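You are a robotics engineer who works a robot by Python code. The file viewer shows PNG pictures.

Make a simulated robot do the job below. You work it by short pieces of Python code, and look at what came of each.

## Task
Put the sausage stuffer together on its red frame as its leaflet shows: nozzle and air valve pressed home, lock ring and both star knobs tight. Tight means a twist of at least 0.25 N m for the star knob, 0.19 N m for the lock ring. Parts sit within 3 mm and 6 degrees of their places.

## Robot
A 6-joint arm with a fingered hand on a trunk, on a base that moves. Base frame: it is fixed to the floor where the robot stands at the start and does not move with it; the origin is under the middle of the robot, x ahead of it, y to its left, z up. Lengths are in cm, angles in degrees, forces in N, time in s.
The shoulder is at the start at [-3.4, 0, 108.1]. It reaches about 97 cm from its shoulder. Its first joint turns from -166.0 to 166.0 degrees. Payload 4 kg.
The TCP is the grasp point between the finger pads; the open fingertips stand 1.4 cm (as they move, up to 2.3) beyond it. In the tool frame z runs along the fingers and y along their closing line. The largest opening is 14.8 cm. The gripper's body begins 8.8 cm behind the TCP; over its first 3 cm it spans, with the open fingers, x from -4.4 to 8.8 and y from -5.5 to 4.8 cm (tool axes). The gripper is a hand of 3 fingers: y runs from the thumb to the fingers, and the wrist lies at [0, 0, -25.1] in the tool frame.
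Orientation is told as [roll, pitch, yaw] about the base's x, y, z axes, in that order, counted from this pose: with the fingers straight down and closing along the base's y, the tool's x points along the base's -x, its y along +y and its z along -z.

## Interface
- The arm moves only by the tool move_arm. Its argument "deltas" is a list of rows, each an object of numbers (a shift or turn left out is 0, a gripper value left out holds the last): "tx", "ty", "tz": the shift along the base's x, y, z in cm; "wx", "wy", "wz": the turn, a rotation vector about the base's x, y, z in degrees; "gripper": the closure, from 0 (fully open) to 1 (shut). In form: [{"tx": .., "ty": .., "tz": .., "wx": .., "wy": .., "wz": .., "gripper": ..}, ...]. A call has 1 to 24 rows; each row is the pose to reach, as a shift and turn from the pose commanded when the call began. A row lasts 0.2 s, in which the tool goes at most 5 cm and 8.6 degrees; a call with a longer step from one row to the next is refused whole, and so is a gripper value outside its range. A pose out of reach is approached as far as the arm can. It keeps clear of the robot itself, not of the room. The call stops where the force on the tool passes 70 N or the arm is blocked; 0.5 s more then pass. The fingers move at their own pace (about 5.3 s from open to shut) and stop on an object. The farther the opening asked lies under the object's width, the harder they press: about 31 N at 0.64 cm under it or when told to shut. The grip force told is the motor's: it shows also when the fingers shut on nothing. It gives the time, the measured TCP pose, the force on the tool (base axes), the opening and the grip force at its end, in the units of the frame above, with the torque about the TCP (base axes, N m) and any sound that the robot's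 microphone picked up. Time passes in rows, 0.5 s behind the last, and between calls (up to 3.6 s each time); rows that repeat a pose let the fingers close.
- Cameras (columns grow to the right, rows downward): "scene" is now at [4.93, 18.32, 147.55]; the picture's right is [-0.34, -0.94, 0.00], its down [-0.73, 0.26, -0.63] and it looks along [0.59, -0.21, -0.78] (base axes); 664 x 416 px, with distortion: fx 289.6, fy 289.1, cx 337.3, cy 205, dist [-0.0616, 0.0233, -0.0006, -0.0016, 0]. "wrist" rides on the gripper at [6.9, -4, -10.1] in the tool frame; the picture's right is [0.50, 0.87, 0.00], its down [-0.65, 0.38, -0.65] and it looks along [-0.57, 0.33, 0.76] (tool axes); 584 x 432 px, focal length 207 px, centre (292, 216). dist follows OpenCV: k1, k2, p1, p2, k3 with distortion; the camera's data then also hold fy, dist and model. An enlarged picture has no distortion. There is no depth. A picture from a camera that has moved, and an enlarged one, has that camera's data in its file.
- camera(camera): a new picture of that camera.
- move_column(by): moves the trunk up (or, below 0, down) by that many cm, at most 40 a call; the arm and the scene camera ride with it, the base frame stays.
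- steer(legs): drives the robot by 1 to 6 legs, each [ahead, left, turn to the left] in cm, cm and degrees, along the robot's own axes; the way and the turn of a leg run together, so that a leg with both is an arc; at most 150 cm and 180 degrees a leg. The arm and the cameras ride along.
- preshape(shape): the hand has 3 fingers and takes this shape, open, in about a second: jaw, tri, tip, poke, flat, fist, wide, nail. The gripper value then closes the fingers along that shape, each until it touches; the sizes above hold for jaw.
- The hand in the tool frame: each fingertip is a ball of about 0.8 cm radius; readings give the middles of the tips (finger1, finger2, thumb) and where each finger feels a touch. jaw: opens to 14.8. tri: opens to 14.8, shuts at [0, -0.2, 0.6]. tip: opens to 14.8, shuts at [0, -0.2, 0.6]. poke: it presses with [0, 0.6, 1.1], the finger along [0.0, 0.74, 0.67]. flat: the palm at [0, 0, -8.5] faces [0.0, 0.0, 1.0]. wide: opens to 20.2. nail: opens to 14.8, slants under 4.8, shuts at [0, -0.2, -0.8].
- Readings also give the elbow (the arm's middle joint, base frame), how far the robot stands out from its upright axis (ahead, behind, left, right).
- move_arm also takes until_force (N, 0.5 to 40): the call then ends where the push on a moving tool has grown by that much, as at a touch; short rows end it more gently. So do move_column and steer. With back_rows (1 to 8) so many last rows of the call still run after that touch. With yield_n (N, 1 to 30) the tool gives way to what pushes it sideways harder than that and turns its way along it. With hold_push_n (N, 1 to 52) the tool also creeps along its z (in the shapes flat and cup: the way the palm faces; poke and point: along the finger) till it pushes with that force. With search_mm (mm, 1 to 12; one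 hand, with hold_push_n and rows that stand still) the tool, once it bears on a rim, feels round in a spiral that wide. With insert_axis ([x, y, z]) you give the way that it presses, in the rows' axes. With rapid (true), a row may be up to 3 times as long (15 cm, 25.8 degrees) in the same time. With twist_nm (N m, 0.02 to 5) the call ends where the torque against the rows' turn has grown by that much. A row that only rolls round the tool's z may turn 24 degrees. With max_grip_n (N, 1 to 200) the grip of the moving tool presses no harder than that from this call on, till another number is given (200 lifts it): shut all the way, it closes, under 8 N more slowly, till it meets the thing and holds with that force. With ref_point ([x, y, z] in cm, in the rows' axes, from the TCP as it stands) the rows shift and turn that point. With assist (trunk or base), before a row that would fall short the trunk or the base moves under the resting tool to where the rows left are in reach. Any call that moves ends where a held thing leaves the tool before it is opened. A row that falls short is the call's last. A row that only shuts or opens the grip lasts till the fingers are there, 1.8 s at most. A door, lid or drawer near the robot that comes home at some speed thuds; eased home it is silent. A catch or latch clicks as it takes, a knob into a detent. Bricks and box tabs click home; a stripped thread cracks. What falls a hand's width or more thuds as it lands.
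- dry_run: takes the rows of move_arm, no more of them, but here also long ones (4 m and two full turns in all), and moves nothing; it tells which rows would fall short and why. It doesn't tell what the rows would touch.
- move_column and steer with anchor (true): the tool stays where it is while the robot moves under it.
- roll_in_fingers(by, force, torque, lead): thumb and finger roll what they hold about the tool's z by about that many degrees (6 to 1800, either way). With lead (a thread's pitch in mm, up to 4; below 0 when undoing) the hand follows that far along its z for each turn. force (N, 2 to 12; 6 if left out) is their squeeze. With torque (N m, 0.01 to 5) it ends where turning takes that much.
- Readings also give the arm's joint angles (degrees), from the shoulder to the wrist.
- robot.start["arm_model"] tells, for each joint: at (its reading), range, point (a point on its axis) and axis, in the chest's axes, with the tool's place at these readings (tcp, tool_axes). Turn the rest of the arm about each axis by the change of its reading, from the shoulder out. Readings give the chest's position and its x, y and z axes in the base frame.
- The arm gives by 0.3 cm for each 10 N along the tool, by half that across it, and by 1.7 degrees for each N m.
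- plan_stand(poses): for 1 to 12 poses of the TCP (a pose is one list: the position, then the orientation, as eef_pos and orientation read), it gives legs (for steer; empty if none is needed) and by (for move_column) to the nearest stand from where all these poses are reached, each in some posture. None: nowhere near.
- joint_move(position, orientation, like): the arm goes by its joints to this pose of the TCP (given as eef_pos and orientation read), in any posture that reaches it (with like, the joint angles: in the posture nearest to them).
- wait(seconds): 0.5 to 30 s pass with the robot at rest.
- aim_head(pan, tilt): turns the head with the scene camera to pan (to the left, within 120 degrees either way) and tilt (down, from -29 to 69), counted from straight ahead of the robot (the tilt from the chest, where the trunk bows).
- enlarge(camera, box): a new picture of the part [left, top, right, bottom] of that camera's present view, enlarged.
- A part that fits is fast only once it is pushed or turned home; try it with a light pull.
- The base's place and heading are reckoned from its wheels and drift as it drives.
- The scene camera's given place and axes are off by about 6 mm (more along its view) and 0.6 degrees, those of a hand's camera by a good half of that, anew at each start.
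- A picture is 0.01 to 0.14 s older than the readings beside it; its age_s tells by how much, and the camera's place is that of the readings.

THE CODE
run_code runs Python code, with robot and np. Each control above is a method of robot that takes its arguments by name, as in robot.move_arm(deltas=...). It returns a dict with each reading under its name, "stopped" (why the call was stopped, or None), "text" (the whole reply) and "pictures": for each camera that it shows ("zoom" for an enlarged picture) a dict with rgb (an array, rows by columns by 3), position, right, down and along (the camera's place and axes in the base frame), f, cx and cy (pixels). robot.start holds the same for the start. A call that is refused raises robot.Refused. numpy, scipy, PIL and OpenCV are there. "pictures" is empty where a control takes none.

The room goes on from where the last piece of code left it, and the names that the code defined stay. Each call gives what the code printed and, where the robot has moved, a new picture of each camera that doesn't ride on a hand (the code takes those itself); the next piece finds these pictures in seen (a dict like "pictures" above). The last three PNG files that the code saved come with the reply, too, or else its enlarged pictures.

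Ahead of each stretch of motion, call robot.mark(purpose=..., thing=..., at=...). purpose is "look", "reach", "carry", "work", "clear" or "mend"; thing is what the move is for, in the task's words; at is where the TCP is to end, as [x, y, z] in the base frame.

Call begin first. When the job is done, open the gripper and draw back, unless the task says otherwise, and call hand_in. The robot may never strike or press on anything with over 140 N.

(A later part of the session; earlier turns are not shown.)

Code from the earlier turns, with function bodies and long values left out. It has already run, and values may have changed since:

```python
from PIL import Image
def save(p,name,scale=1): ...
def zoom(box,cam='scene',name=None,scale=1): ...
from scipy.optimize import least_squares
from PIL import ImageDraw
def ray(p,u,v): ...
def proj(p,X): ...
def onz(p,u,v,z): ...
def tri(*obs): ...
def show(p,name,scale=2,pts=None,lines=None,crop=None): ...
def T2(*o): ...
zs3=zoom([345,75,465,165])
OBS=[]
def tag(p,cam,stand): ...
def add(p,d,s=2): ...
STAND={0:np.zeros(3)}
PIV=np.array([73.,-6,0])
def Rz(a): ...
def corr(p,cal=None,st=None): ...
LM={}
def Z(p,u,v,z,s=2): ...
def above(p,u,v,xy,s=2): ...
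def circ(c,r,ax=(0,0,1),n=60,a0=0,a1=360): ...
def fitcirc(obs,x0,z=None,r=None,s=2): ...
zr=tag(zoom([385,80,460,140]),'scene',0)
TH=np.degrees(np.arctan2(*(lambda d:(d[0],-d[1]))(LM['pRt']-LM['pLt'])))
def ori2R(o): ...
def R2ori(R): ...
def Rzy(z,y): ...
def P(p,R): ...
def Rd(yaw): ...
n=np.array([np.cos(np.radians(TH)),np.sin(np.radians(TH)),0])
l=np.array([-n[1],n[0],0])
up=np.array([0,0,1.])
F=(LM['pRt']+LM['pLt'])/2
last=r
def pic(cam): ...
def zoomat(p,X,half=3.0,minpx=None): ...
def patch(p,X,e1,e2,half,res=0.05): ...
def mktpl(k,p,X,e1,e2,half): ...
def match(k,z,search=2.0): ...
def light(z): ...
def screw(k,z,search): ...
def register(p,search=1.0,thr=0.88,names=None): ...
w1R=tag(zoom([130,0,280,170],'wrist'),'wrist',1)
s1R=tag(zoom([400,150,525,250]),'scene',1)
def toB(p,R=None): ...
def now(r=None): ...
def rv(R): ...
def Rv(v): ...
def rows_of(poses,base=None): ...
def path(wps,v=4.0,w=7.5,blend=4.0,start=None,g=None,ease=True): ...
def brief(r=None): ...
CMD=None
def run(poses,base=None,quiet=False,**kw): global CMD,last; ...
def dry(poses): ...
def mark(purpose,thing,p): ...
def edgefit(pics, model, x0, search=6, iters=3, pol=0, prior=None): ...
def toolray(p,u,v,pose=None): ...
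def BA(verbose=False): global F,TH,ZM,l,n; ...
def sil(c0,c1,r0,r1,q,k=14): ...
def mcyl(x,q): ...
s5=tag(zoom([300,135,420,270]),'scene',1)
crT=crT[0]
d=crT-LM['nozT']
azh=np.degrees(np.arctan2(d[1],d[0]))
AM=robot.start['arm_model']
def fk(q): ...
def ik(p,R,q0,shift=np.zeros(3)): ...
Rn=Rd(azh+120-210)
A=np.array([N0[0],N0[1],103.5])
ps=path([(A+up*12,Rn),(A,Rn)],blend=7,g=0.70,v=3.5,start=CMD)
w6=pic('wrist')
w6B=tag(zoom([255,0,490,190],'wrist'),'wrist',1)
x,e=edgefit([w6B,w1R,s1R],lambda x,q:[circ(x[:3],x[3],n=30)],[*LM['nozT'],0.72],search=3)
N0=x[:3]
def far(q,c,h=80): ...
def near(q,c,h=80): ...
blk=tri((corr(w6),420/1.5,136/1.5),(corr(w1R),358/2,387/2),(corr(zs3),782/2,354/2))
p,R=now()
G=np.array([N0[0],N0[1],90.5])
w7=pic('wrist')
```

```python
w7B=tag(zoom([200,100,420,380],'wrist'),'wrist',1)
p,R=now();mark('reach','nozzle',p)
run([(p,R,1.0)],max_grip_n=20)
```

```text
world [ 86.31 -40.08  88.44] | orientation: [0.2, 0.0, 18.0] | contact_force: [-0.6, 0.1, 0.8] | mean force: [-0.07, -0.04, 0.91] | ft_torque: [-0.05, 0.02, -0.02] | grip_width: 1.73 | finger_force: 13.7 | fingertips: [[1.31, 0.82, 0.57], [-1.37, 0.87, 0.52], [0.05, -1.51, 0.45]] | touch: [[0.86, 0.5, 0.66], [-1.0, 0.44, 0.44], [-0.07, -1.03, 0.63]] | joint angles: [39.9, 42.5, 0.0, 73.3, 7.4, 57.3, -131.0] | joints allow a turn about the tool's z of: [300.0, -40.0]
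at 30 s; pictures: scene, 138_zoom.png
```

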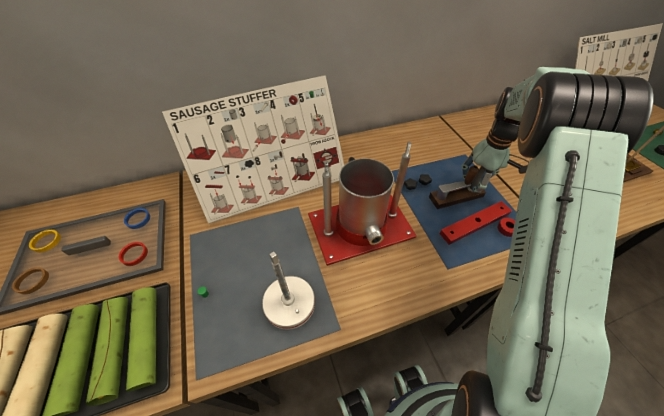

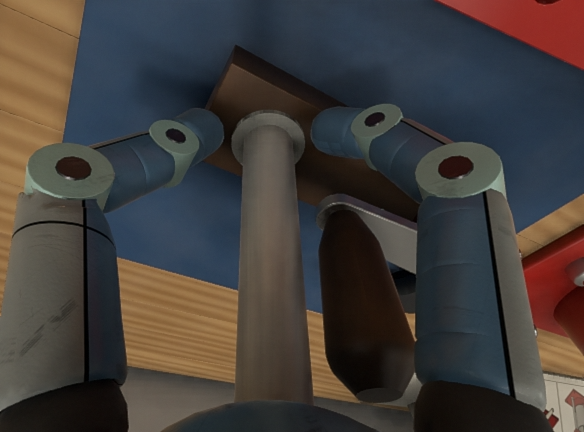

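```python
p,R=now();U=p+np.array([0.4,-1.3,15]);mark('carry','nozzle',U)
run([(p+up*z,R) for z in(0.4,1.2,2.2)]+[(p+np.array([0.12,-0.4,3.2]),R),(p+np.array([0.3,-1.0,5.5]),R),(p+np.array([0.4,-1.3,9]),R),(U-up*2.2,R),(U,R)])
ZO=87.93+2.6
def Rhz(camang): # tool along n; camera camang degrees clockwise (seen from the hand) from the top
    return Rzy(n,np.cross(n,up))@Rz(30+camang)
for sh in (-20*n,-22*n-3*l):
    print('shift',sh)
    for a,ca in[(-16,-60),(-11,-60),(-24,-100),(-11,-115),(-11,50)]:
        print(a,ca,ik(F+a*n+up*ZO,Rhz(ca),[0,40,0,110,0,-80,60],sh))
    print('ring',ik(LM['ringT'],Rd(180),[30,50,0,50,0,70,60],sh),ik(LM['ringT']+up*10,Rd(180),[30,50,0,50,0,70,60],sh))
    print(robot.plan_stand(poses=[P(F+a*n+up*ZO-sh,Rhz(ca)) for a,ca in[(-24,-100),(-11,-115),(-11,50)]])['text'],robot.plan_stand(poses=[P(LM['ringT']-sh,Rd(180))])['text'])
s8=tag(zoom([455,105,525,185]),'scene',1);show(s8,'a.png',1.5);print(last['chest position'],last['stands out'])
```

```text
world [ 86.73 -41.39 103.56] | orientation: [0.2, 0.0, 18.0] | contact_force: [-0.2, -0.1, -0.1] | ft_torque: [0.0, 0.01, 0.0] | grip_width: 1.77 | finger_force: 13.7 | fingertips: [[1.31, 0.82, 0.57], [-1.37, 0.87, 0.52], [0.05, -1.51, 0.45]] | touch: [[0.92, 0.52, 0.57], [-1.09, 0.46, 0.46], [-0.06, -0.95, 0.48]] | joint angles: [42.4, 35.9, 0.0, 60.3, 6.7, 76.9, -131.0] | joints allow a turn about the tool's z of: [300.0, -40.0]
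shift [-18.73  -7.01  -0.  ]
-16 -60 (array([   5.9,   48.7,    0. ,  139. ,   -6.1, -107.1,   59.2]), 0.0)
-11 -60 (array([  5.1,  47.6,  -0. , 131.3,  -5.1, -98.4,  60.1]), 0.0)
-24 -100 (array([   8.1,   54. ,   -0. ,  150. ,   -9.6, -123.2,   16.1]), 0.0)
-11 -115 (array([  5.1,  47.6,   0. , 131.3,  -5.1, -98.4,   5.1]), 0.0)
-11 50 (array([  5.1,  47.6,  -0. , 131.3,  -5.1, -98.4, 170.1]), 0.0)
ring (array([37.7, 53. ,  0. , 55.7,  6.4, 64. , 70.4]), 0.0) (array([38.6, 47.3, -0. , 50.1,  6.1, 75.3, 70.7]), 0.0)
legs: [[-7.5, 0.0, 0.0]]
by: 0.0 legs: [[7.5, -7.5, 0.0]]
by: 0.0
shift [-19.56 -10.52  -0.  ]
-16 -60 (array([   0.2,   48.1,   -0. ,  136.2,   -0.2, -103.8,   60. ]), 0.0)
-11 -60 (array([  0.1,  47.6,   0. , 128.2,  -0.1, -95.3,  60. ]), 0.0)
-24 -100 (array([   0.2,   52.3,   -0. ,  147.7,   -0.2, -119.5,   19.9]), 0.0)
-11 -115 (array([  0.1,  47.6,   0. , 128.2,  -0.1, -95.3,   5. ]), 0.0)
-11 50 (array([  0.1,  47.6,   0. , 128.2,  -0.1, -95.3, 170. ]), 0.0)
ring (array([34.6, 52.4, -0. , 56.2,  6. , 63.7, 73.6]), 0.0) (array([35.4, 46.7, -0. , 50.7,  5.7, 75. , 74. ]), 0.0)
legs: [[-7.5, 0.0, 0.0]]
by: 0.0 legs: [[7.5, -7.5, 0.0]]
by: 0.0
[24.67, -21.62, 108.61] [50.6, 30.0, 35.4, 46.4]
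at 32 s; pictures: scene, a.png
```

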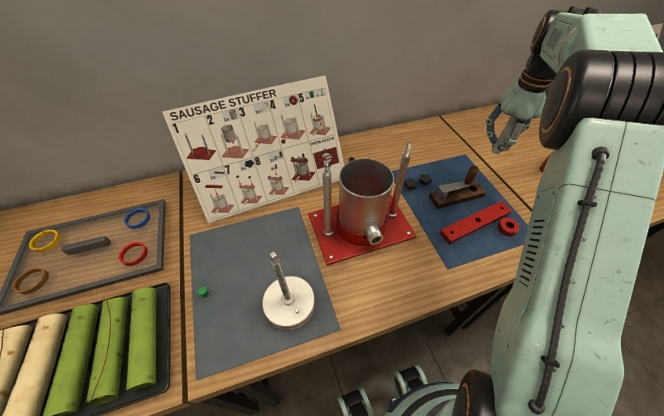

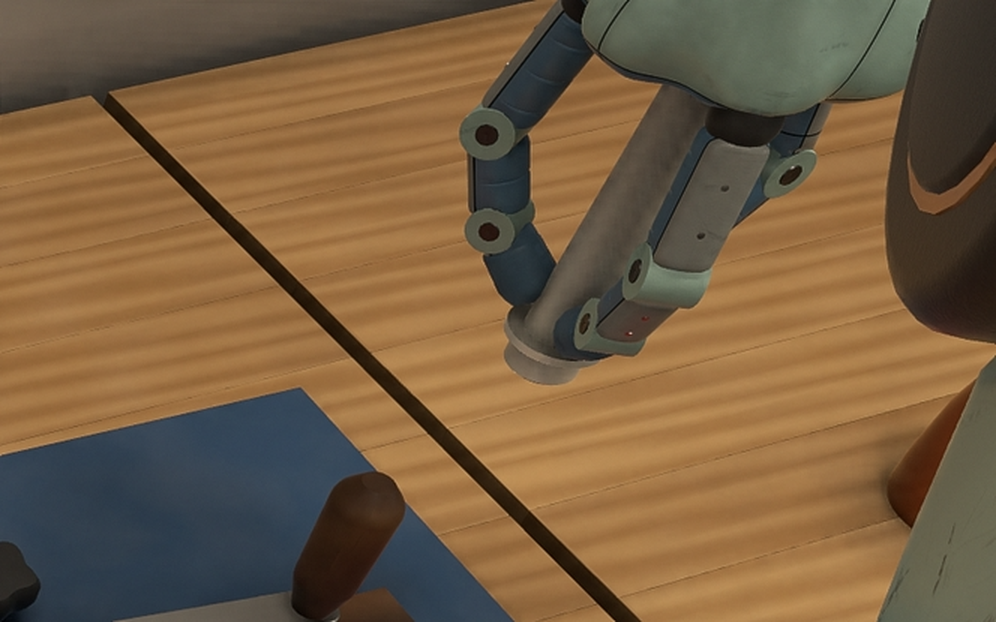

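```python
for sh in (-27*n-6*l,-28*n-8*l):
    print('shift',sh)
    for a,ca in[(-25,-100),(-11,-115)]:
        print(a,ca,ik(F+a*n+up*ZO,Rhz(ca),[0,40,0,110,0,-80,60],sh))
    print('ring',ik(LM['ringT'],Rd(180),[30,50,0,50,0,70,60],sh),ik(LM['ringT']+up*10,Rd(180),[30,50,0,50,0,70,60],sh))
    print(robot.plan_stand(poses=[P(F+a*n+up*ZO-sh,Rhz(ca)) for a,ca in[(-25,-100),(-11,-115),(-11,50)]])['text'])
    dry([(LM['ringT']-sh+up*10,Rn),(LM['ringT']-sh,Rn)])
p,R=now();q=corr(s8)
Ls=[circ(p+R@[-.03,.03,z],r_,R[:,2]) for z,r_ in[(1.84,1.67),(2.14,1.67),(3.3,1.2)]]
s9=tag(zoom([335,190,415,260]),'scene',1)
x,e=edgefit([s9],lambda x,q:[circ(F-9*n+x[0]*l+x[1]*up,x[2],n),circ(F-9*n+x[0]*l+x[1]*up,x[3],n,a0=100,a1=260)],[0,ZO,1.2,1.8],search=4);print('outlet',x,e)
show(q,'a.png',2.5,lines=Ls,crop=(250,130,480,290));show(corr(s9),'b.png',2,lines=[circ(F-9*n+x[0]*l+x[1]*up,x[2],n)],crop=(150,100,520,400))
```

```text
shift [-23.19 -15.08  -0.  ]
-25 -100 (array([  -6. ,   49.5,   -0. ,  142. ,    6.3, -110.9,   21.3]), 0.0)
-11 -115 (array([ -4. ,  48.3,   0. , 119.4,   4. , -87.2,   4.2]), 0.0)
ring (array([30.2, 58.4,  0. , 43. ,  5. , 70.4, 79. ]), 0.0) (array([30.9, 54.2, -0. , 35. ,  4.9, 82.7, 79.3]), 0.0)
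legs: []
by: 0.0
every row is in reach
fingertips at the last pose, as now bent (base frame): [[94.6, -31.3, 85.8], [97.3, -30.4, 85.9], [96.6, -33.0, 85.9]]
shift [-23.42 -17.3   -0.  ]
-25 -100 (array([  -9.7,   49. ,    0. ,  140.1,   10.1, -108.4,   21.6]), 0.0)
-11 -115 (array([ -6.6,  48.7,  -0. , 117.2,   6.5, -85.5,   3.4]), 0.0)
ring (array([28.3, 58.1,  0. , 43.5,  4.8, 70.2, 80.9]), 0.0) (array([29. , 53.8,  0. , 35.6,  4.6, 82.4, 81.2]), 0.0)
legs: []
by: 0.0
every row is in reach
fingertips at the last pose, as now bent (base frame): [[94.8, -29.1, 85.8], [97.5, -28.2, 85.9], [96.9, -30.8, 85.9]]
outlet [ 0.07 90.33  1.22  1.94] 0.26
at 32 s; pictures: scene, a.png, b.png
```

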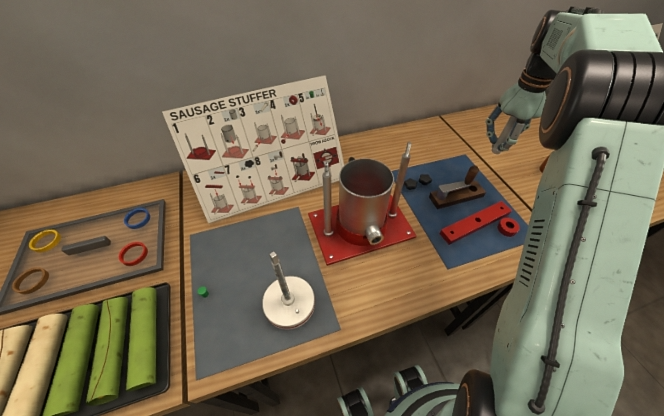

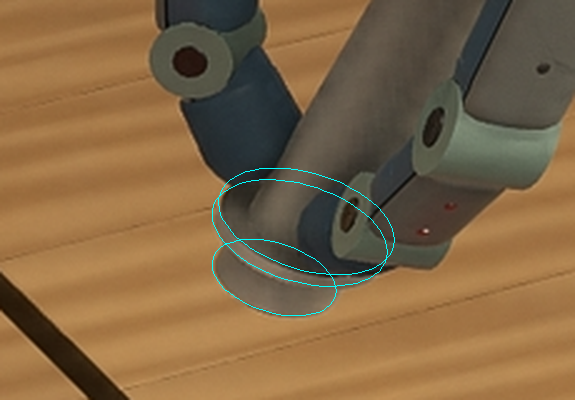

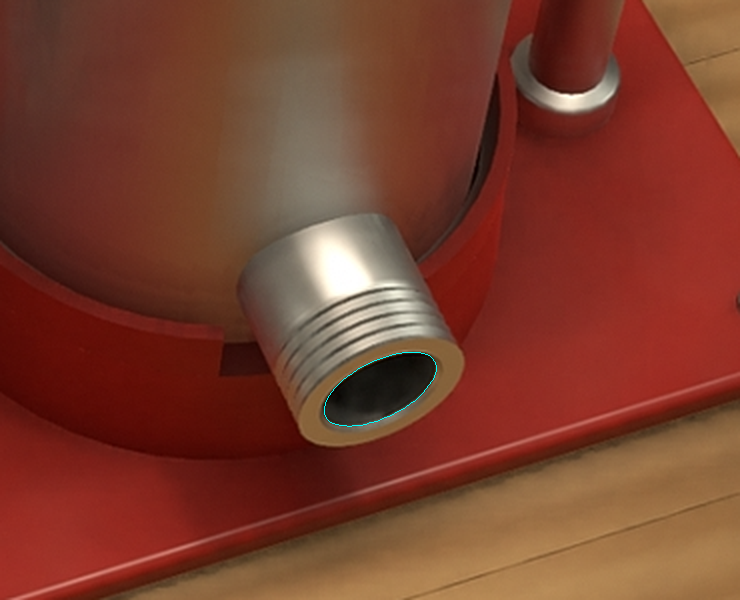

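```python
ZO=90.33;p,R=now();mark('carry','nozzle',p-27*n-6*l)
last=robot.steer(legs=[[-27,-6,0]]);STAND[2]=np.zeros(3);CUR=2;brief();print(last['robot x, y, heading'])
s10=pic('scene');w10=pic('wrist');register(s10,2);register(w10,2);BA()
def Tc(p): d=np.array(p)-F;return np.stack([d@n,d@l,d@up],-1)
q0=np.array(last['joint angles']);q1=ik(F-19*n+up*97,Rhz(-60),[0,40,0,110,0,-80,60])[0];print(q1)
for t in np.linspace(0,1,11):
    pc,Rc=fk(q0+t*(q1-q0));C=np.array(last['chest axes']).T;pw=C@pc+last['chest position'];print(round(t,1),Tc(pw),Tc(pw+3.3*(C@Rc)[:,2]))
```

```text
world [ 63.49 -56.57 103.64] | orientation: [0.2, 0.0, 17.6] | contact_force: [-0.9, -0.3, 0.0] | ft_torque: [0.01, 0.0, -0.02] | grip_width: 1.76 | finger_force: 13.7 | fingertips: [[1.31, 0.82, 0.57], [-1.37, 0.87, 0.52], [0.05, -1.51, 0.45]] | touch: [[0.94, 0.53, 0.69], [-0.99, 0.49, 0.5], [-0.04, -0.99, 0.47]] | joint angles: [42.4, 35.9, 0.0, 60.3, 6.7, 77.0, -131.1]
[7.62, -34.29, 20.2]
scene matched ['sFR', 'sFL', 'mR_BR', 'mR_FL', 'mR_FR', 'mL_FR', 'mL_FL', 'mL_BL', 'mL_BR', 'L0', 'L1', 'L2', 'L3', 'L4', 'sBL']
wrist matched ['sBR', 'mR_FR', 'mL_FL']
rms 0.47 n 137
scene [ 0.32  0.04 -1.11  0.65  0.03 -0.48] [0.08 0.07 0.08]
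wrist [-0.07 -0.26 -0.09 -0.02 -0.28  0.27] [0.05 0.08 0.07]
stand {1: array([0., 0., 0.]), 0: array([-0.08, -0.14, -0.21]), 2: array([-0.3 ,  0.2 ,  0.33])}
F [73.65 -6.61 85.06] [ 73.63  -6.58 109.92] TH 20.56 ZM 84.05
[ -4.9  35.9   0.  138.2   4.7 -93.6  59.5]
0.0 [-26.89 -43.19 103.56] [-26.89 -43.18 100.26]
0.1 [-21.78 -41.67  98.72] [-21.39 -41.98  95.46]
0.2 [-17.29 -39.15  94.7 ] [-16.48 -39.72  91.55]
0.3 [-13.58 -35.72  91.58] [-12.33 -36.48  88.62]
0.4 [-10.81 -31.5   89.42] [ -9.11 -32.38  86.73]
0.5 [ -9.1  -26.64  88.27] [ -6.99 -27.55  85.9 ]
0.6 [ -8.57 -21.33  88.13] [ -6.07 -22.19  86.16]
0.7 [ -9.28 -15.79  88.98] [ -6.45 -16.52  87.46]
0.8 [-11.24 -10.25  90.8 ] [ -8.16 -10.78  89.76]
0.9 [-14.45  -4.97  93.51] [-11.2   -5.26  92.98]
1.0 [-18.81  -0.2   97.02] [-15.51  -0.23  97.02]
at 34 s; pictures: scene, 188_zoom.png, 189_zoom.png, 190_zoom.png
```

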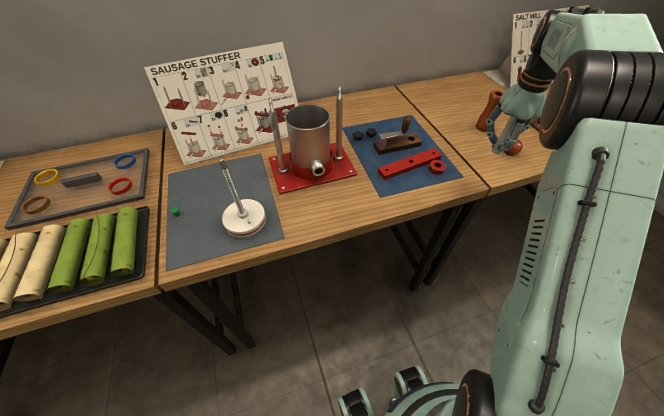

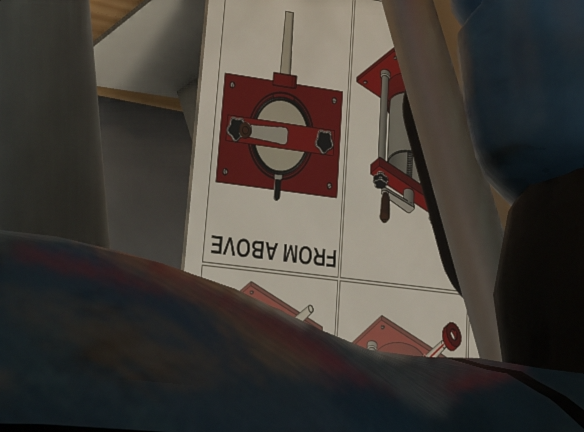

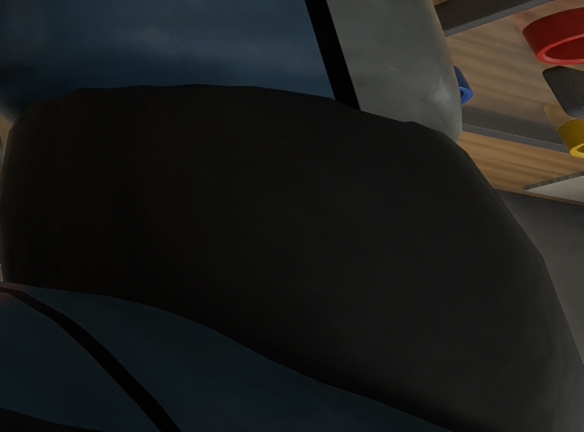

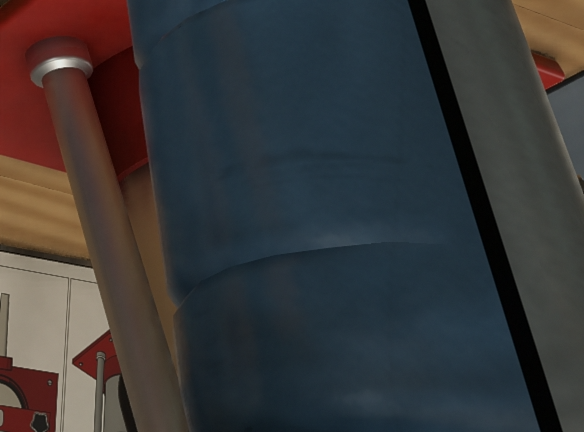

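```python
def fkw(q):
    pc,Rc=fk(q);C=np.array(last['chest axes']).T;U_,_,V_=np.linalg.svd(C@Rc);Q=Rz(STAND[CUR][2]);s=STAND[CUR]
    return Q@(C@pc+last['chest position']-PIV)+PIV+[s[0],s[1],0],Q@U_@V_
def arc(q0,q1,posf,end,start=None,v=4.2,w=7.9,g=None,sf=lambda t:t):
    q0=np.array(q0,float);q1=np.array(q1,float);S0=q0[[1,3,5]].sum();S1=q1[[1,3,5]].sum();x=q0[[0,1,3]];W=[];Qs=[]
    st=start or now();E0=rv(st[1]@fkw(q0)[1].T);E1=rv(end[1]@fkw(q1)[1].T)
    for t in np.linspace(0,1,41)[1:]:
        s=sf(t)
        def mk(x):
            q=q0+s*(q1-q0);q[[0,1,3]]=x;q[5]=S0+s*(S1-S0)-x[1]-x[2];return q
        x=least_squares(lambda x:fkw(mk(x))[0]-posf(t),x).x;q=mk(x);Qs.append(q)
        W.append((posf(t),Rv(E0*(1-t)+E1*t)@fkw(q)[1]))
    return path(W,v=v,w=w,blend=0,g=g,start=st),np.array(Qs)
def bez(*P_):
    from math import comb
    k=len(P_)-1;return lambda t:sum(comb(k,i)*t**i*(1-t)**(k-i)*np.array(a) for i,a in enumerate(P_))
def lowest(ps):
    pts=np.vstack([circ([0,0,-9],5.0,n=13),circ([0,0,-13],5.0,n=13),circ([0,0,-20],4.5,n=13),[[8.8,-5.5,-9],[8.8,-3,-9],[6.5,-5.5,-9],[8.8,-5.5,-13],[0,0,3.4]],circ([0,0,-4.8],6.8,n=3,a0=30,a1=270)])
    return [round(float((q[0]+pts@q[1].T)[:,2].min()),1) for q in ps]
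p,R=now();E=(F-15*n+up*(ZO+0.1),Rhz(-60));q1=ik(*E,[0,40,0,110,0,-80,60])[0]
ps,Qs=arc(last['joint angles'],q1,bez(p,F-26*n-20*l+up*103,F-22*n+up*97,E[0]),E,sf=lambda t:min(1,t/0.92))
print(len(ps),Qs[::5],lowest(ps));dry(ps[:24]);dry(ps)
```

```text
26 [[  41.2    31.6     0.     67.79    6.63   71.29 -125.92]
 [  33.7    16.54    0.     94.23    6.26   47.31 -100.01]
 [  25.26    7.25    0.    112.71    5.89   25.53  -74.1 ]
 [  16.62    3.35    0.    126.43    5.53    3.11  -48.19]
 [   8.69    5.74    0.    135.93    5.16  -21.38  -22.28]
 [   2.35   14.75    0.    140.57    4.79  -47.62    3.63]
 [  -1.85   28.34    0.    139.39    4.43  -72.62   29.54]
 [  -3.87   42.86    0.    132.33    4.06  -92.68   55.45]] [100.2, 100.1, 100.0, 99.8, 99.5, 99.3, 99.0, 98.7, 98.3, 98.0, 97.6, 97.2, 96.8, 96.2, 94.9, 93.8, 92.8, 91.9, 91.1, 90.4, 89.8, 89.3, 88.9, 87.6, 86.4, 85.4]
every row is in reach
fingertips at the last pose, as now bent (base frame): [[58.9, -12.8, 93.8], [59.3, -14.3, 91.5], [58.4, -11.8, 91.4]]
every row is in reach
fingertips at the last pose, as now bent (base frame): [[60.5, -11.7, 91.9], [60.9, -13.1, 89.5], [60.0, -10.6, 89.6]]
at 34 s; pictures: scene
```

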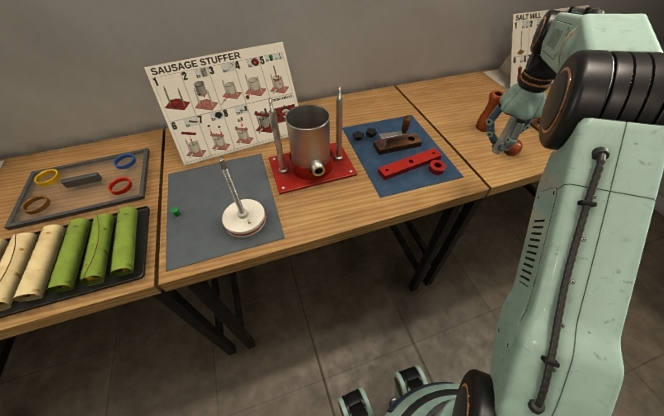

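```python
def run(poses,base=None,quiet=False,**kw):
    global last,CMD
    while poses:
        b=base or now();k=min(24,len(poses));W=[rv(q[1]@b[1].T) for q in poses[:k]]
        for i in range(1,k):
            if np.linalg.norm(W[i]-W[i-1])>90: k=i;break
        last=robot.move_arm(deltas=rows_of(poses[:k],b),**kw);CMD=poses[k-1][:2];base=CMD;poses=poses[k:]
        if last['stopped']: CMD=now();break
    if not quiet or last['stopped']: brief()
    return last
p,R=now();E=(F-15*n+up*(ZO+1.5),Rhz(-60));q1=ik(*E,[0,40,0,110,0,-80,60])[0]
ps,Qs=arc(last['joint angles'],q1,bez(p,F-26*n-20*l+up*103,F-21*n+up*98,E[0]),E,w=8.1)
print(len(ps),min(lowest(ps)))
mark('carry','nozzle',F-12.6*n+up*ZO)
run(ps)
w11=pic('wrist');s11=pic('scene');register(w11);show(w11,'a.png',2);z11=zoomat(s11,F-14*n+up*90,12);show(z11,'b.png',2)
```

```text
25 86.8
world [ 59.65 -11.8   91.67] | orientation: [90.2, 60.1, -69.7] | contact_force: [-0.8, -0.5, -0.7] | ft_torque: [0.02, -0.01, 0.03] | grip_width: 1.71 | finger_force: 13.7 | fingertips: [[1.44, 0.6, 0.61], [-1.51, 0.83, 0.52], [0.0, -1.45, 0.6]] | touch: [[0.87, 0.47, 0.67], [-0.98, 0.44, 0.49], [-0.11, -1.06, 0.58]] | joint angles: [-4.3, 45.8, 0.0, 127.4, 4.1, -92.8, 59.5] | joints allow a turn about the tool's z of: [110.0, -230.0]
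wrist matched ['sFL']
at 40 s; pictures: scene, a.png, b.png
```

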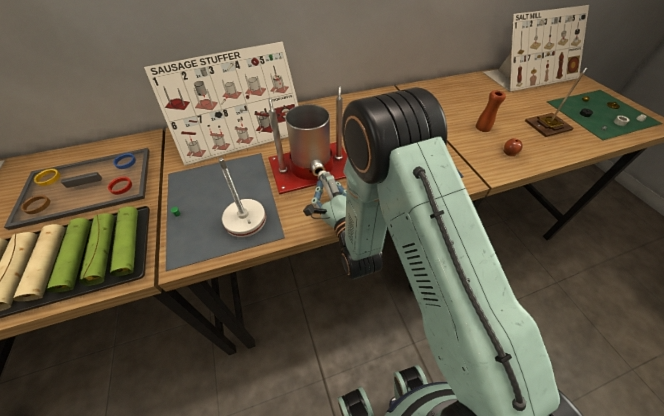

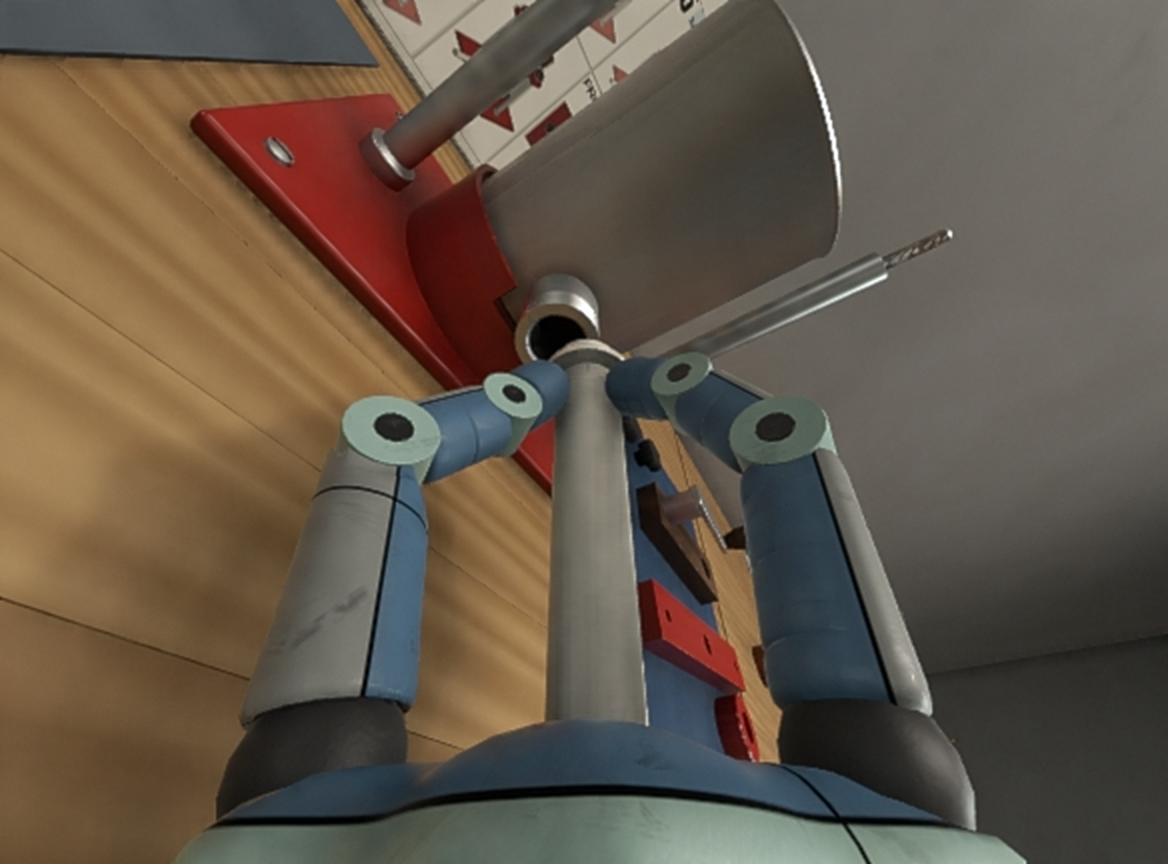

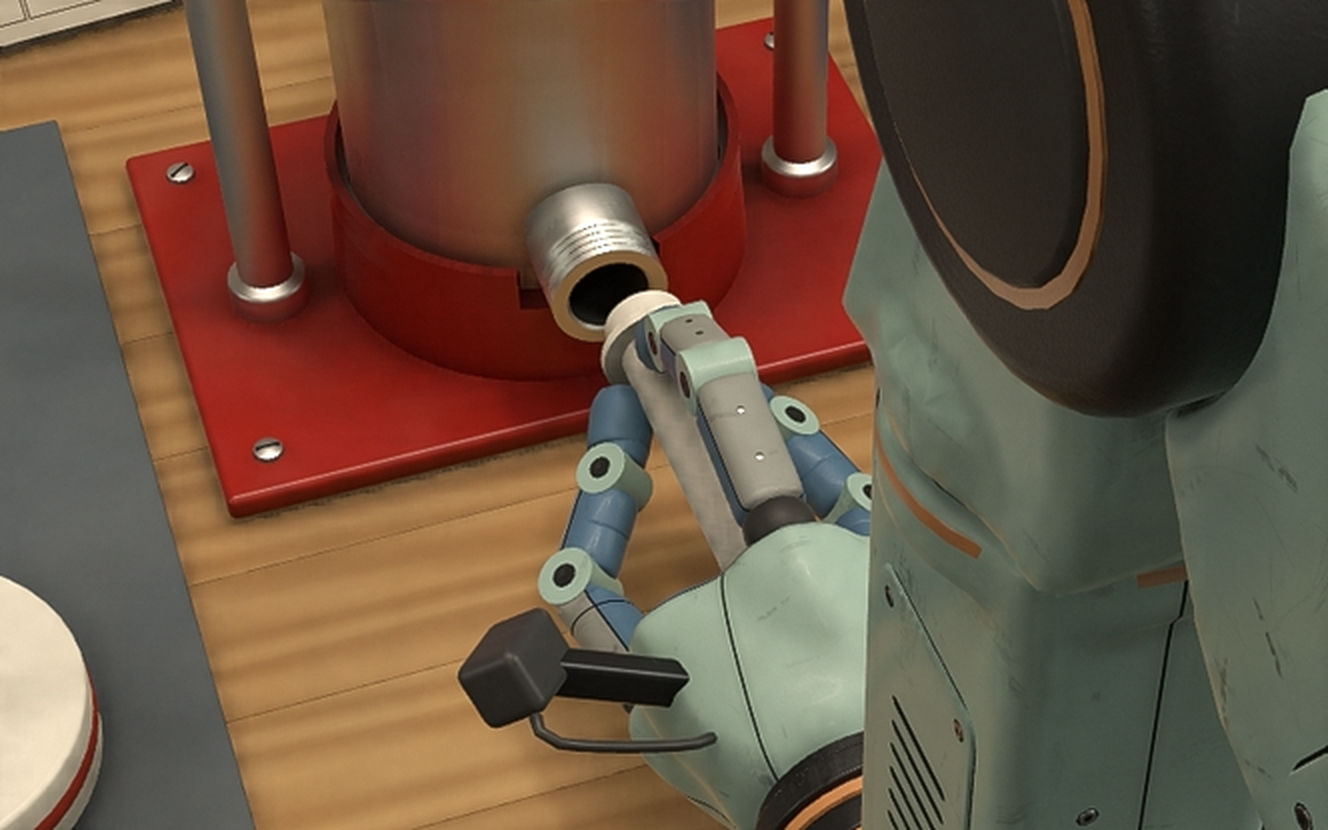

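```python
print(last['chest position'],last['trunk travel left (down, up)'])
OBS.pop()
add(w11,dict(pRt=(950,234)));BA()
w11z=tag(zoom([245,130,325,200],'wrist'),'wrist',CUR);w11n=tag(zoom([200,160,400,365],'wrist'),'wrist',CUR)
def side(q,c,ax,h):
    ax=np.array(ax);e1=up-ax*(up@ax);e1/=np.linalg.norm(e1);e2=np.cross(ax,e1);v=q['position']-c;a=np.degrees(np.arctan2(v@e2,v@e1));return dict(a0=a-h,a1=a+h)
xo,e=edgefit([w11z,z11,s9],lambda x,q:[circ(x[:3],x[3],n,n=30,**side(q,x[:3],n,100))],[*(F-9*n+up*ZO),1.22],search=5);print('outlet',Tc(xo[:3]),xo[3],e)
p,R=now()
def mnoz(x,q):
    c=p+R@[x[0],x[1],x[2]];ax=R@np.array([x[3],x[4],10.]);ax/=np.linalg.norm(ax)
    L=[circ(c-0.3*ax,1.67,ax,n=20,**side(q,c,ax,50)),circ(c+1.2*ax,1.2,ax,n=20,**side(q,c,ax,45))]
    if q['cam']=='wrist': L+=sil(c-3*ax,c-8*ax,x[5]-0.06,x[5]-0.17,q)
    else: L+=sil(c-3*ax,c-8*ax,x[5]-0.06,x[5]-0.17,q)[1:]
    return L
xn,e=edgefit([w11n,w11z,z11],mnoz,[0,0,2.14,0,0,1.1],search=4,prior=[.3,.3,.02,.2,.2,.1]);print('nozzle in hand',xn,e,Tc(p))
for z,nm,cr_ in((w11z,'a.png',None),(z11,'b.png',(230,70,430,300))):
    q=corr(z);show(q,nm,1.5 if cr_ is None else 3,lines=mnoz(xn,q)+[circ(xo[:3],xo[3],n)],crop=cr_)
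```

```text
[1.77, -36.25, 108.62] [-23.4, 8.3]
rms 0.49 n 138
scene [ 0.35  0.01 -1.12  0.65  0.03 -0.48] [0.07 0.07 0.07]
wrist [-0.08 -0.25 -0.12 -0.03 -0.29  0.26] [0.05 0.04 0.07]
stand {1: array([0., 0., 0.]), 0: array([-0.06, -0.14, -0.21]), 2: array([-0.28,  0.22,  0.34])}
F [73.66 -6.63 85.11] [ 73.61  -6.61 110.01] TH 20.56 ZM 84.1
outlet [-9.01  0.12 90.38] 1.249605906002538 0.32
nozzle in hand [ 0.12 -0.13  1.86 -0.26  0.02  1.13] 0.43 [-14.89   0.06  91.67]
at 40 s; pictures: a.png, b.png
```

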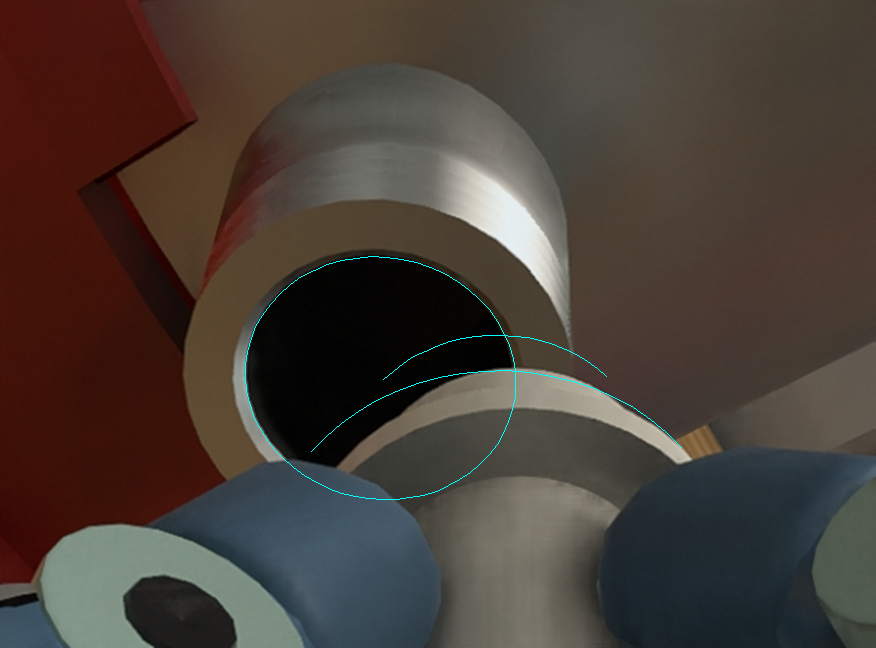

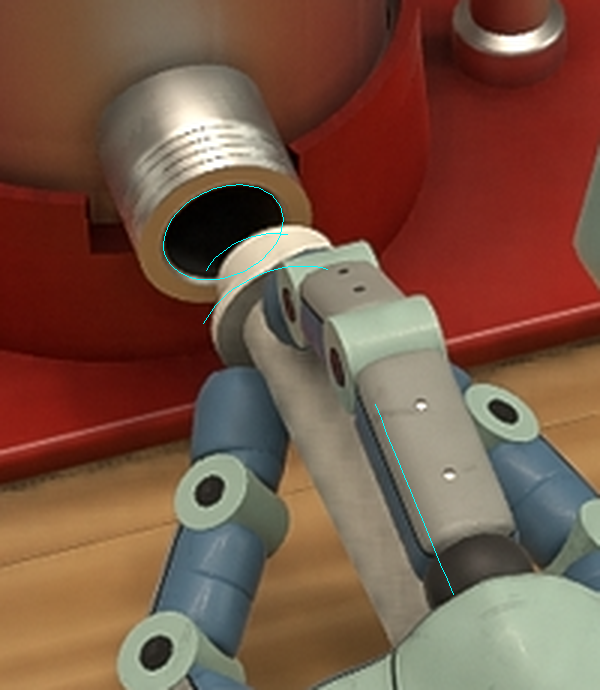

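```python
def curvefit(items,x0,prior):
    # items: (pic, scale, offset, fn(x,q)->dense polyline, [points])
    def res(x):
        r=[]
        for z,s,o,fn,pts in items:
            q=corr(z);L=fn(x,q);uv=proj(q,L);k=((L[0]-q['position'])@q['along'])/z['f']
            for a in pts:
                a=np.array(a)/s+o;A=uv[:-1];D=uv[1:]-A;t=np.clip(((a-A)*D).sum(1)/(D*D).sum(1),0,1);dd=np.linalg.norm(A+t[:,None]*D-a,axis=1);i=dd.argmin()
                r.append((D[i,0]*(a-A[i])[1]-D[i,1]*(a-A[i])[0])/np.linalg.norm(D[i])*k/0.03)
        return np.concatenate([r,(x-np.array(x0))/prior])
    o=least_squares(res,np.array(x0,float),diff_step=None);return o.x,(o.fun[:-len(x0)]*0.03).round(2)
cc=lambda x,dz:p+R@[x[0],x[1],x[2]+dz];ax=R[:,2]
x,e=curvefit([(w11z,1.5,0,lambda x,q:circ(cc(x,-0.3),x[3],ax),[(517,408),(400,437),(630,438),(360,466)]),(w11z,1.5,0,lambda x,q:circ(cc(x,-0.3),1.12,ax),[(520,476),(430,505),(605,505)]),
 (z11,3,np.array([230,70]),lambda x,q:circ(cc(x,-0.3),x[3],ax),[(216,335),(232,290),(270,264)])],[0,0,2.14,1.67],np.array([.3,.3,.1,.05]));print(x,e)
q=corr(w11n);show(q,'a.png',1.5,lines=[circ(cc(x,-.3),x[3],ax),circ(cc(x,1.2),1.2,ax)]+sil(cc(x,-.3),cc(x,-11.18),1.12,0.88,q))
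```

```text
[-0.25  0.25  2.27  1.69] [ 0.    0.01  0.03  0.02 -0.02  0.02  0.02 -0.02 -0.06 -0.01]
at 40 s; pictures: a.png
```

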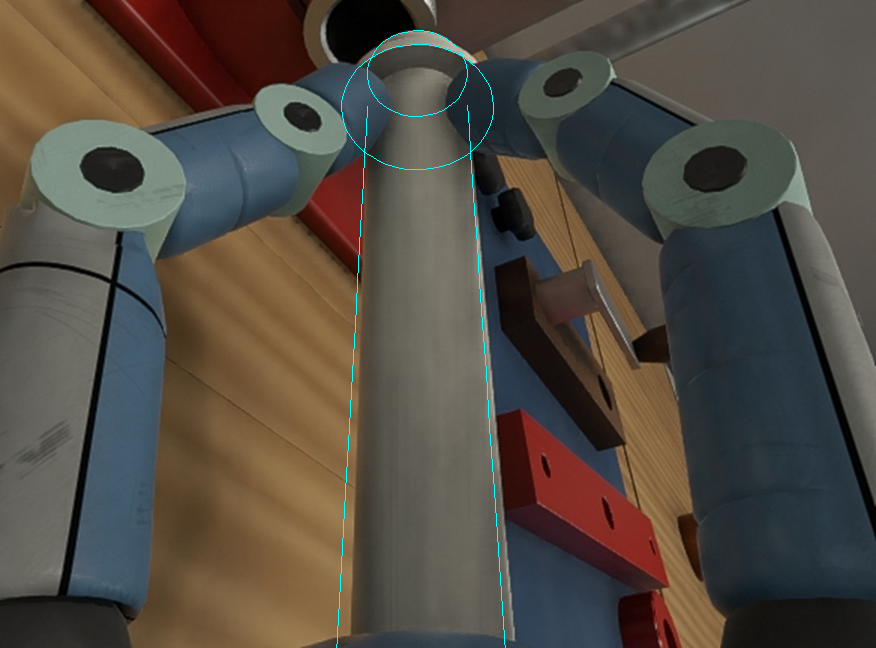

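```python
xb,e=edgefit([w6B,w1R,s1R],lambda x,q:[circ(x[:3],x[3],n=30)],[*LM['nozT'],0.72],search=3);print(xb,e)
c=np.array([xb[0],xb[1],86.7])
def tile(items,name,half=2.6,size=400):
    ims=[]
    for z,X,Ls in items:
        q=corr(z);uv=proj(q,X)[0];h=int(half*z['f']/((X-q['position'])@q['along']));x0,y0=int(uv[0])-h,int(uv[1])-h
        im=Image.fromarray(z['rgb']).crop((x0,y0,x0+2*h,y0+2*h)).resize((size,size),Image.LANCZOS);d=ImageDraw.Draw(im);s=size/(2*h)
        for L in Ls: d.line([((a-x0)*s,(b-y0)*s) for a,b in proj(q,L)],fill=(0,255,255))
        ims.append(np.array(im))
    Image.fromarray(np.hstack(ims)).save(name)
tile([(z,c,[circ(c,1.67)]) for z in (w7B,w6B,zr)],'a.png')
p,R=now();c2=p+R@[0,0,1.8]
tile([(z,c2,[circ(c2,1.67,ax),circ(c2+1.5*ax,1.2,ax)]+[circ(p+R@np.array(t),0.8,corr(z)['position']-c2) for t in last['fingertips']]) for z in (w11z,z11)],'b.png',size=500,half=3)
```

```text
[ 86.25 -40.11  97.51   0.7 ] 0.26
at 40 s; pictures: a.png, b.png
```

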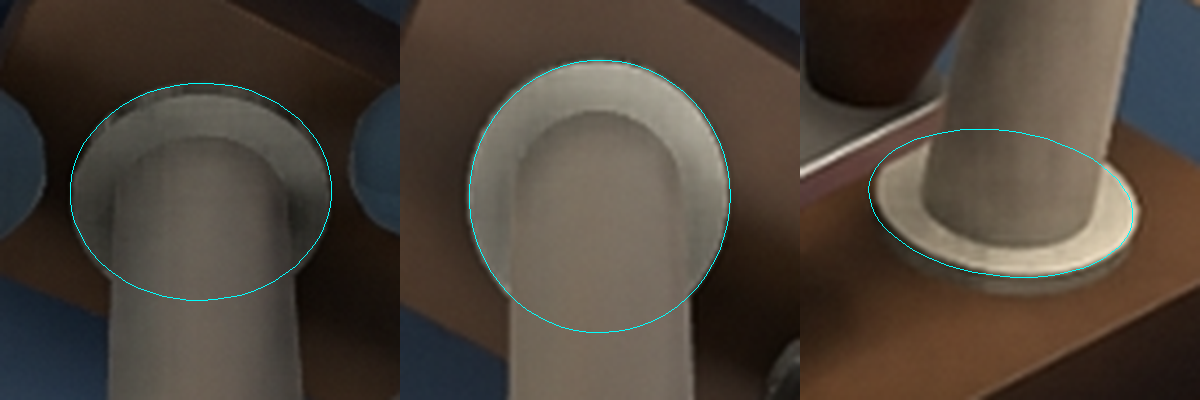

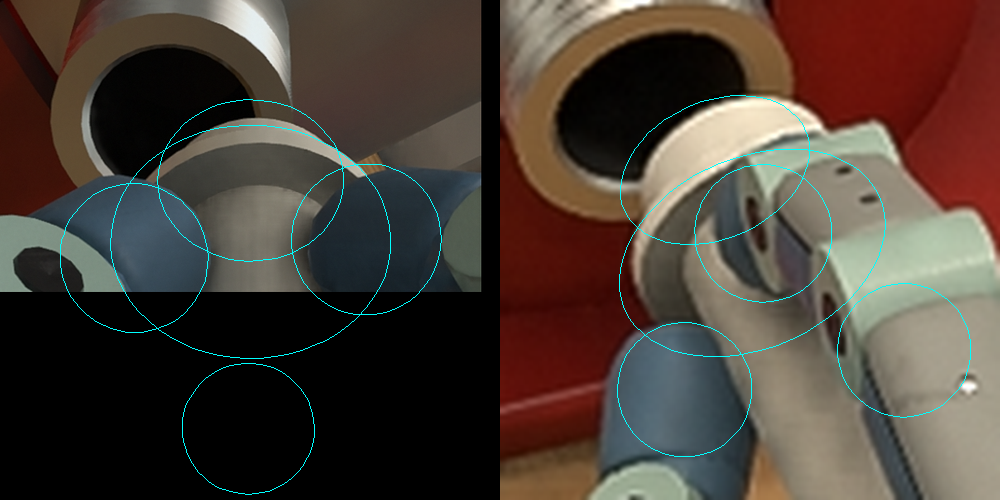

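```python
def TW(a,b,z): return F+a*n+b*l+z*up
Rr=Rhz(-60);b_,z_=0.34,90.43
ps=[(TW(-14.2,0.2,90.95),Rr),(TW(-13.4,b_,z_+.05),Rr),(TW(-12.8,b_,z_),Rr)]+[(TW(a,b_,z_),Rr) for a in np.arange(-12.5,-10.8,0.25)]
run(ps,until_force=6);print(Tc(now()[0]))
s12=pic('scene');z12=zoomat(s12,F-10*n+up*90,6);w12z=tag(zoom([245,130,345,210],'wrist'),'wrist',CUR)
tile([(z,xo[:3],[]) for z in (w12z,z12)],'a.png',size=500,half=3)
```

```text
world [ 63.14 -10.27  90.42] | orientation: [90.3, 60.0, -69.5] | contact_force: [-1.7, -1.4, -1.5] | ft_torque: [-0.01, -0.06, -0.06] | grip_width: 1.71 | finger_force: 13.5 | fingertips: [[1.24, 0.77, 0.59], [-1.51, 0.83, 0.52], [0.0, -1.45, 0.6]] | touch: [[0.91, 0.45, 0.62], [-0.98, 0.49, 0.49], [-0.14, -1.08, 0.63]] | joint angles: [-4.3, 48.5, 0.0, 119.7, 4.1, -87.9, 59.1] | joints allow a turn about the tool's z of: [110.0, -230.0] | heard: snap
[-11.11   0.27  90.42]
at 43 s; pictures: scene, a.png
```

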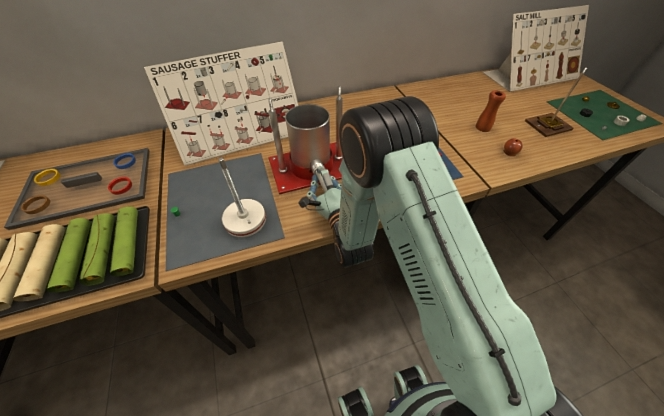

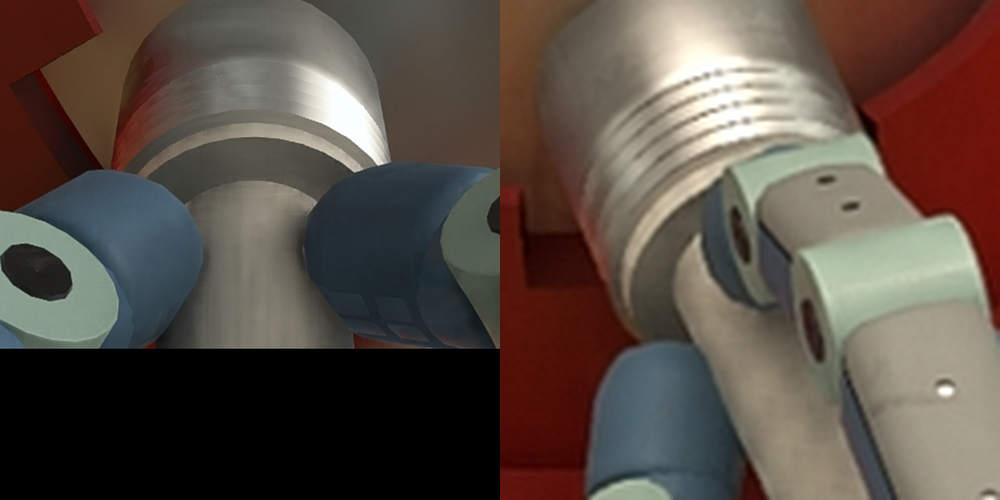

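```python
mark('work','nozzle',TW(-11,b_,z_))
run([(TW(a,b_,z_),Rr) for a in(-10.8,-10.6,-10.45,-10.45)],base=CMD,until_force=16);print(Tc(now()[0]))
b0=CMD
run([(b0[0]-n*d,Rr) for d in((0.3,0.6,0.8,0.95) if not last['stopped'] else (0.2,0.4,0.55))],base=b0);print(Tc(now()[0]))
w13z=tag(zoom([245,130,345,210],'wrist'),'wrist',CUR);z13=zoomat(pic('scene'),F-10*n+up*90,6);tile([(z,xo[:3],[]) for z in (w13z,z13)],'a.png',size=400,half=3)
```

```text
world [ 63.24 -10.28  90.53] | orientation: [90.3, 60.0, -69.6] | contact_force: [-12.0, -4.7, 0.2] | ft_torque: [0.05, -0.05, -0.07] | grip_width: 1.73 | finger_force: 20.0 | fingertips: [[1.35, 0.68, 0.57], [-1.43, 0.82, 0.46], [-0.04, -1.41, 0.44]] | touch: [[0.95, 0.51, 0.56], [-1.04, 0.5, 0.45], [-0.13, -0.93, 0.57]] | joint angles: [-4.3, 48.6, 0.0, 119.4, 4.2, -87.5, 59.1] | joints allow a turn about the tool's z of: [110.0, -230.0]
[-11.02   0.22  90.53]
world [ 63.04 -10.33  90.31] | orientation: [90.5, 60.0, -69.3] | contact_force: [0.9, 0.0, -0.9] | ft_torque: [0.03, -0.08, -0.02] | grip_width: 1.72 | finger_force: 14.8 | fingertips: [[1.35, 0.7, 0.59], [-1.4, 0.8, 0.52], [-0.04, -1.41, 0.44]] | touch: [[0.95, 0.46, 0.61], [-0.95, 0.52, 0.55], [-0.12, -1.01, 0.6]] | joint angles: [-4.3, 48.6, 0.0, 120.1, 4.0, -88.5, 59.2] | joints allow a turn about the tool's z of: [110.0, -230.0]
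[-11.22   0.24  90.31]
at 45 s; pictures: scene, a.png
```

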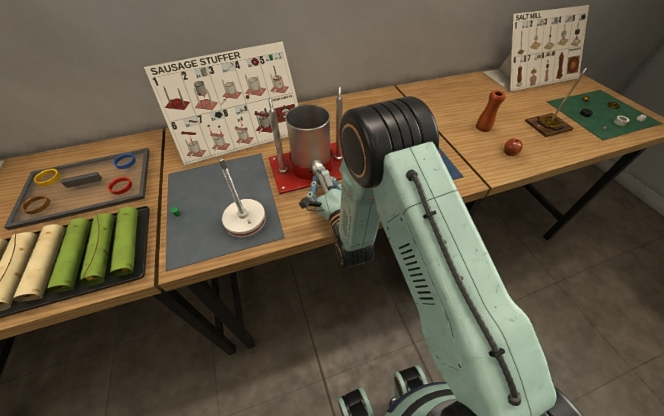

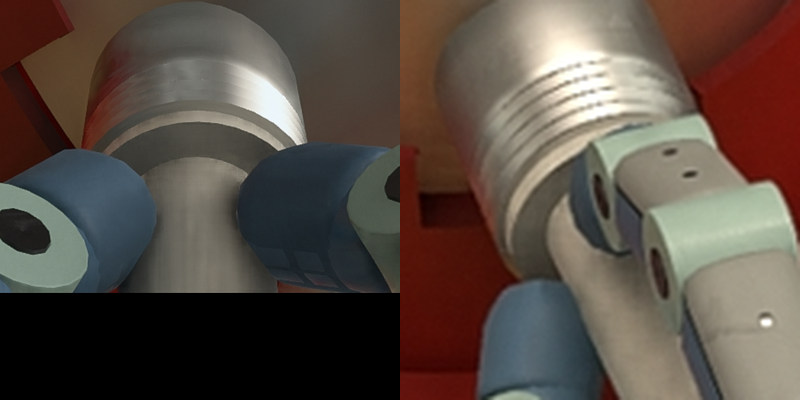

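```python
b0=CMD;run([(b0[0]-n*d,Rr) for d in(0.1,0.2)],base=b0);print(Tc(now()[0]))
w13z=tag(zoom([245,130,345,210],'wrist'),'wrist',CUR);z13=zoomat(pic('scene'),F-10*n+up*90,6);tile([(z,xo[:3],[]) for z in (w13z,z13)],'a.png',size=400,half=3)
s10R=zoomat(s10,LM['ringT'],5)
rg,e=edgefit([w1R,s1R,zr],lambda x,q:[circ(x[:3],x[3],n=30)],[*LM['ringT'],1.2],search=3);print('ring hole',rg,e,LM['ringT'])
bd=LM['barR']-LM['barL'];bd/=np.linalg.norm(bd);bn=np.cross(up,bd);print('bar normal az',np.degrees(np.arctan2(bn[1],bn[0])),'ring to bar axis',(LM['barM']-rg[:3])@bn,'along',(rg[:3]-LM['barM'])@bd)
tile([(z,rg[:3],[circ(rg[:3],2.5),circ(rg[:3],rg[3]),circ([rg[0],rg[1],ZM],2.5)]) for z in (w1R,s1R,zr)],'b.png',size=400,half=4)
```

```text
world [ 62.64 -10.49  90.6 ] | orientation: [90.1, 60.0, -69.6] | contact_force: [0.4, -1.1, -1.0] | ft_torque: [0.01, 0.0, -0.02] | grip_width: 1.72 | finger_force: 14.2 | fingertips: [[1.35, 0.7, 0.59], [-1.4, 0.8, 0.52], [-0.04, -1.41, 0.44]] | touch: [[0.88, 0.55, 0.57], [-1.09, 0.49, 0.51], [-0.02, -1.0, 0.6]] | joint angles: [-4.4, 48.3, 0.0, 120.7, 4.3, -88.6, 59.2] | joints allow a turn about the tool's z of: [110.0, -230.0] | heard: pop
[-11.66   0.23  90.6 ]
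ring hole [ 73.14 -46.71  86.36   1.16] 0.33 [ 73.11 -46.7   86.39]
bar normal az 27.57355206916333 ring to bar axis 5.292082725956318 along 6.5881628348082195
at 46 s; pictures: scene, a.png, b.png
```

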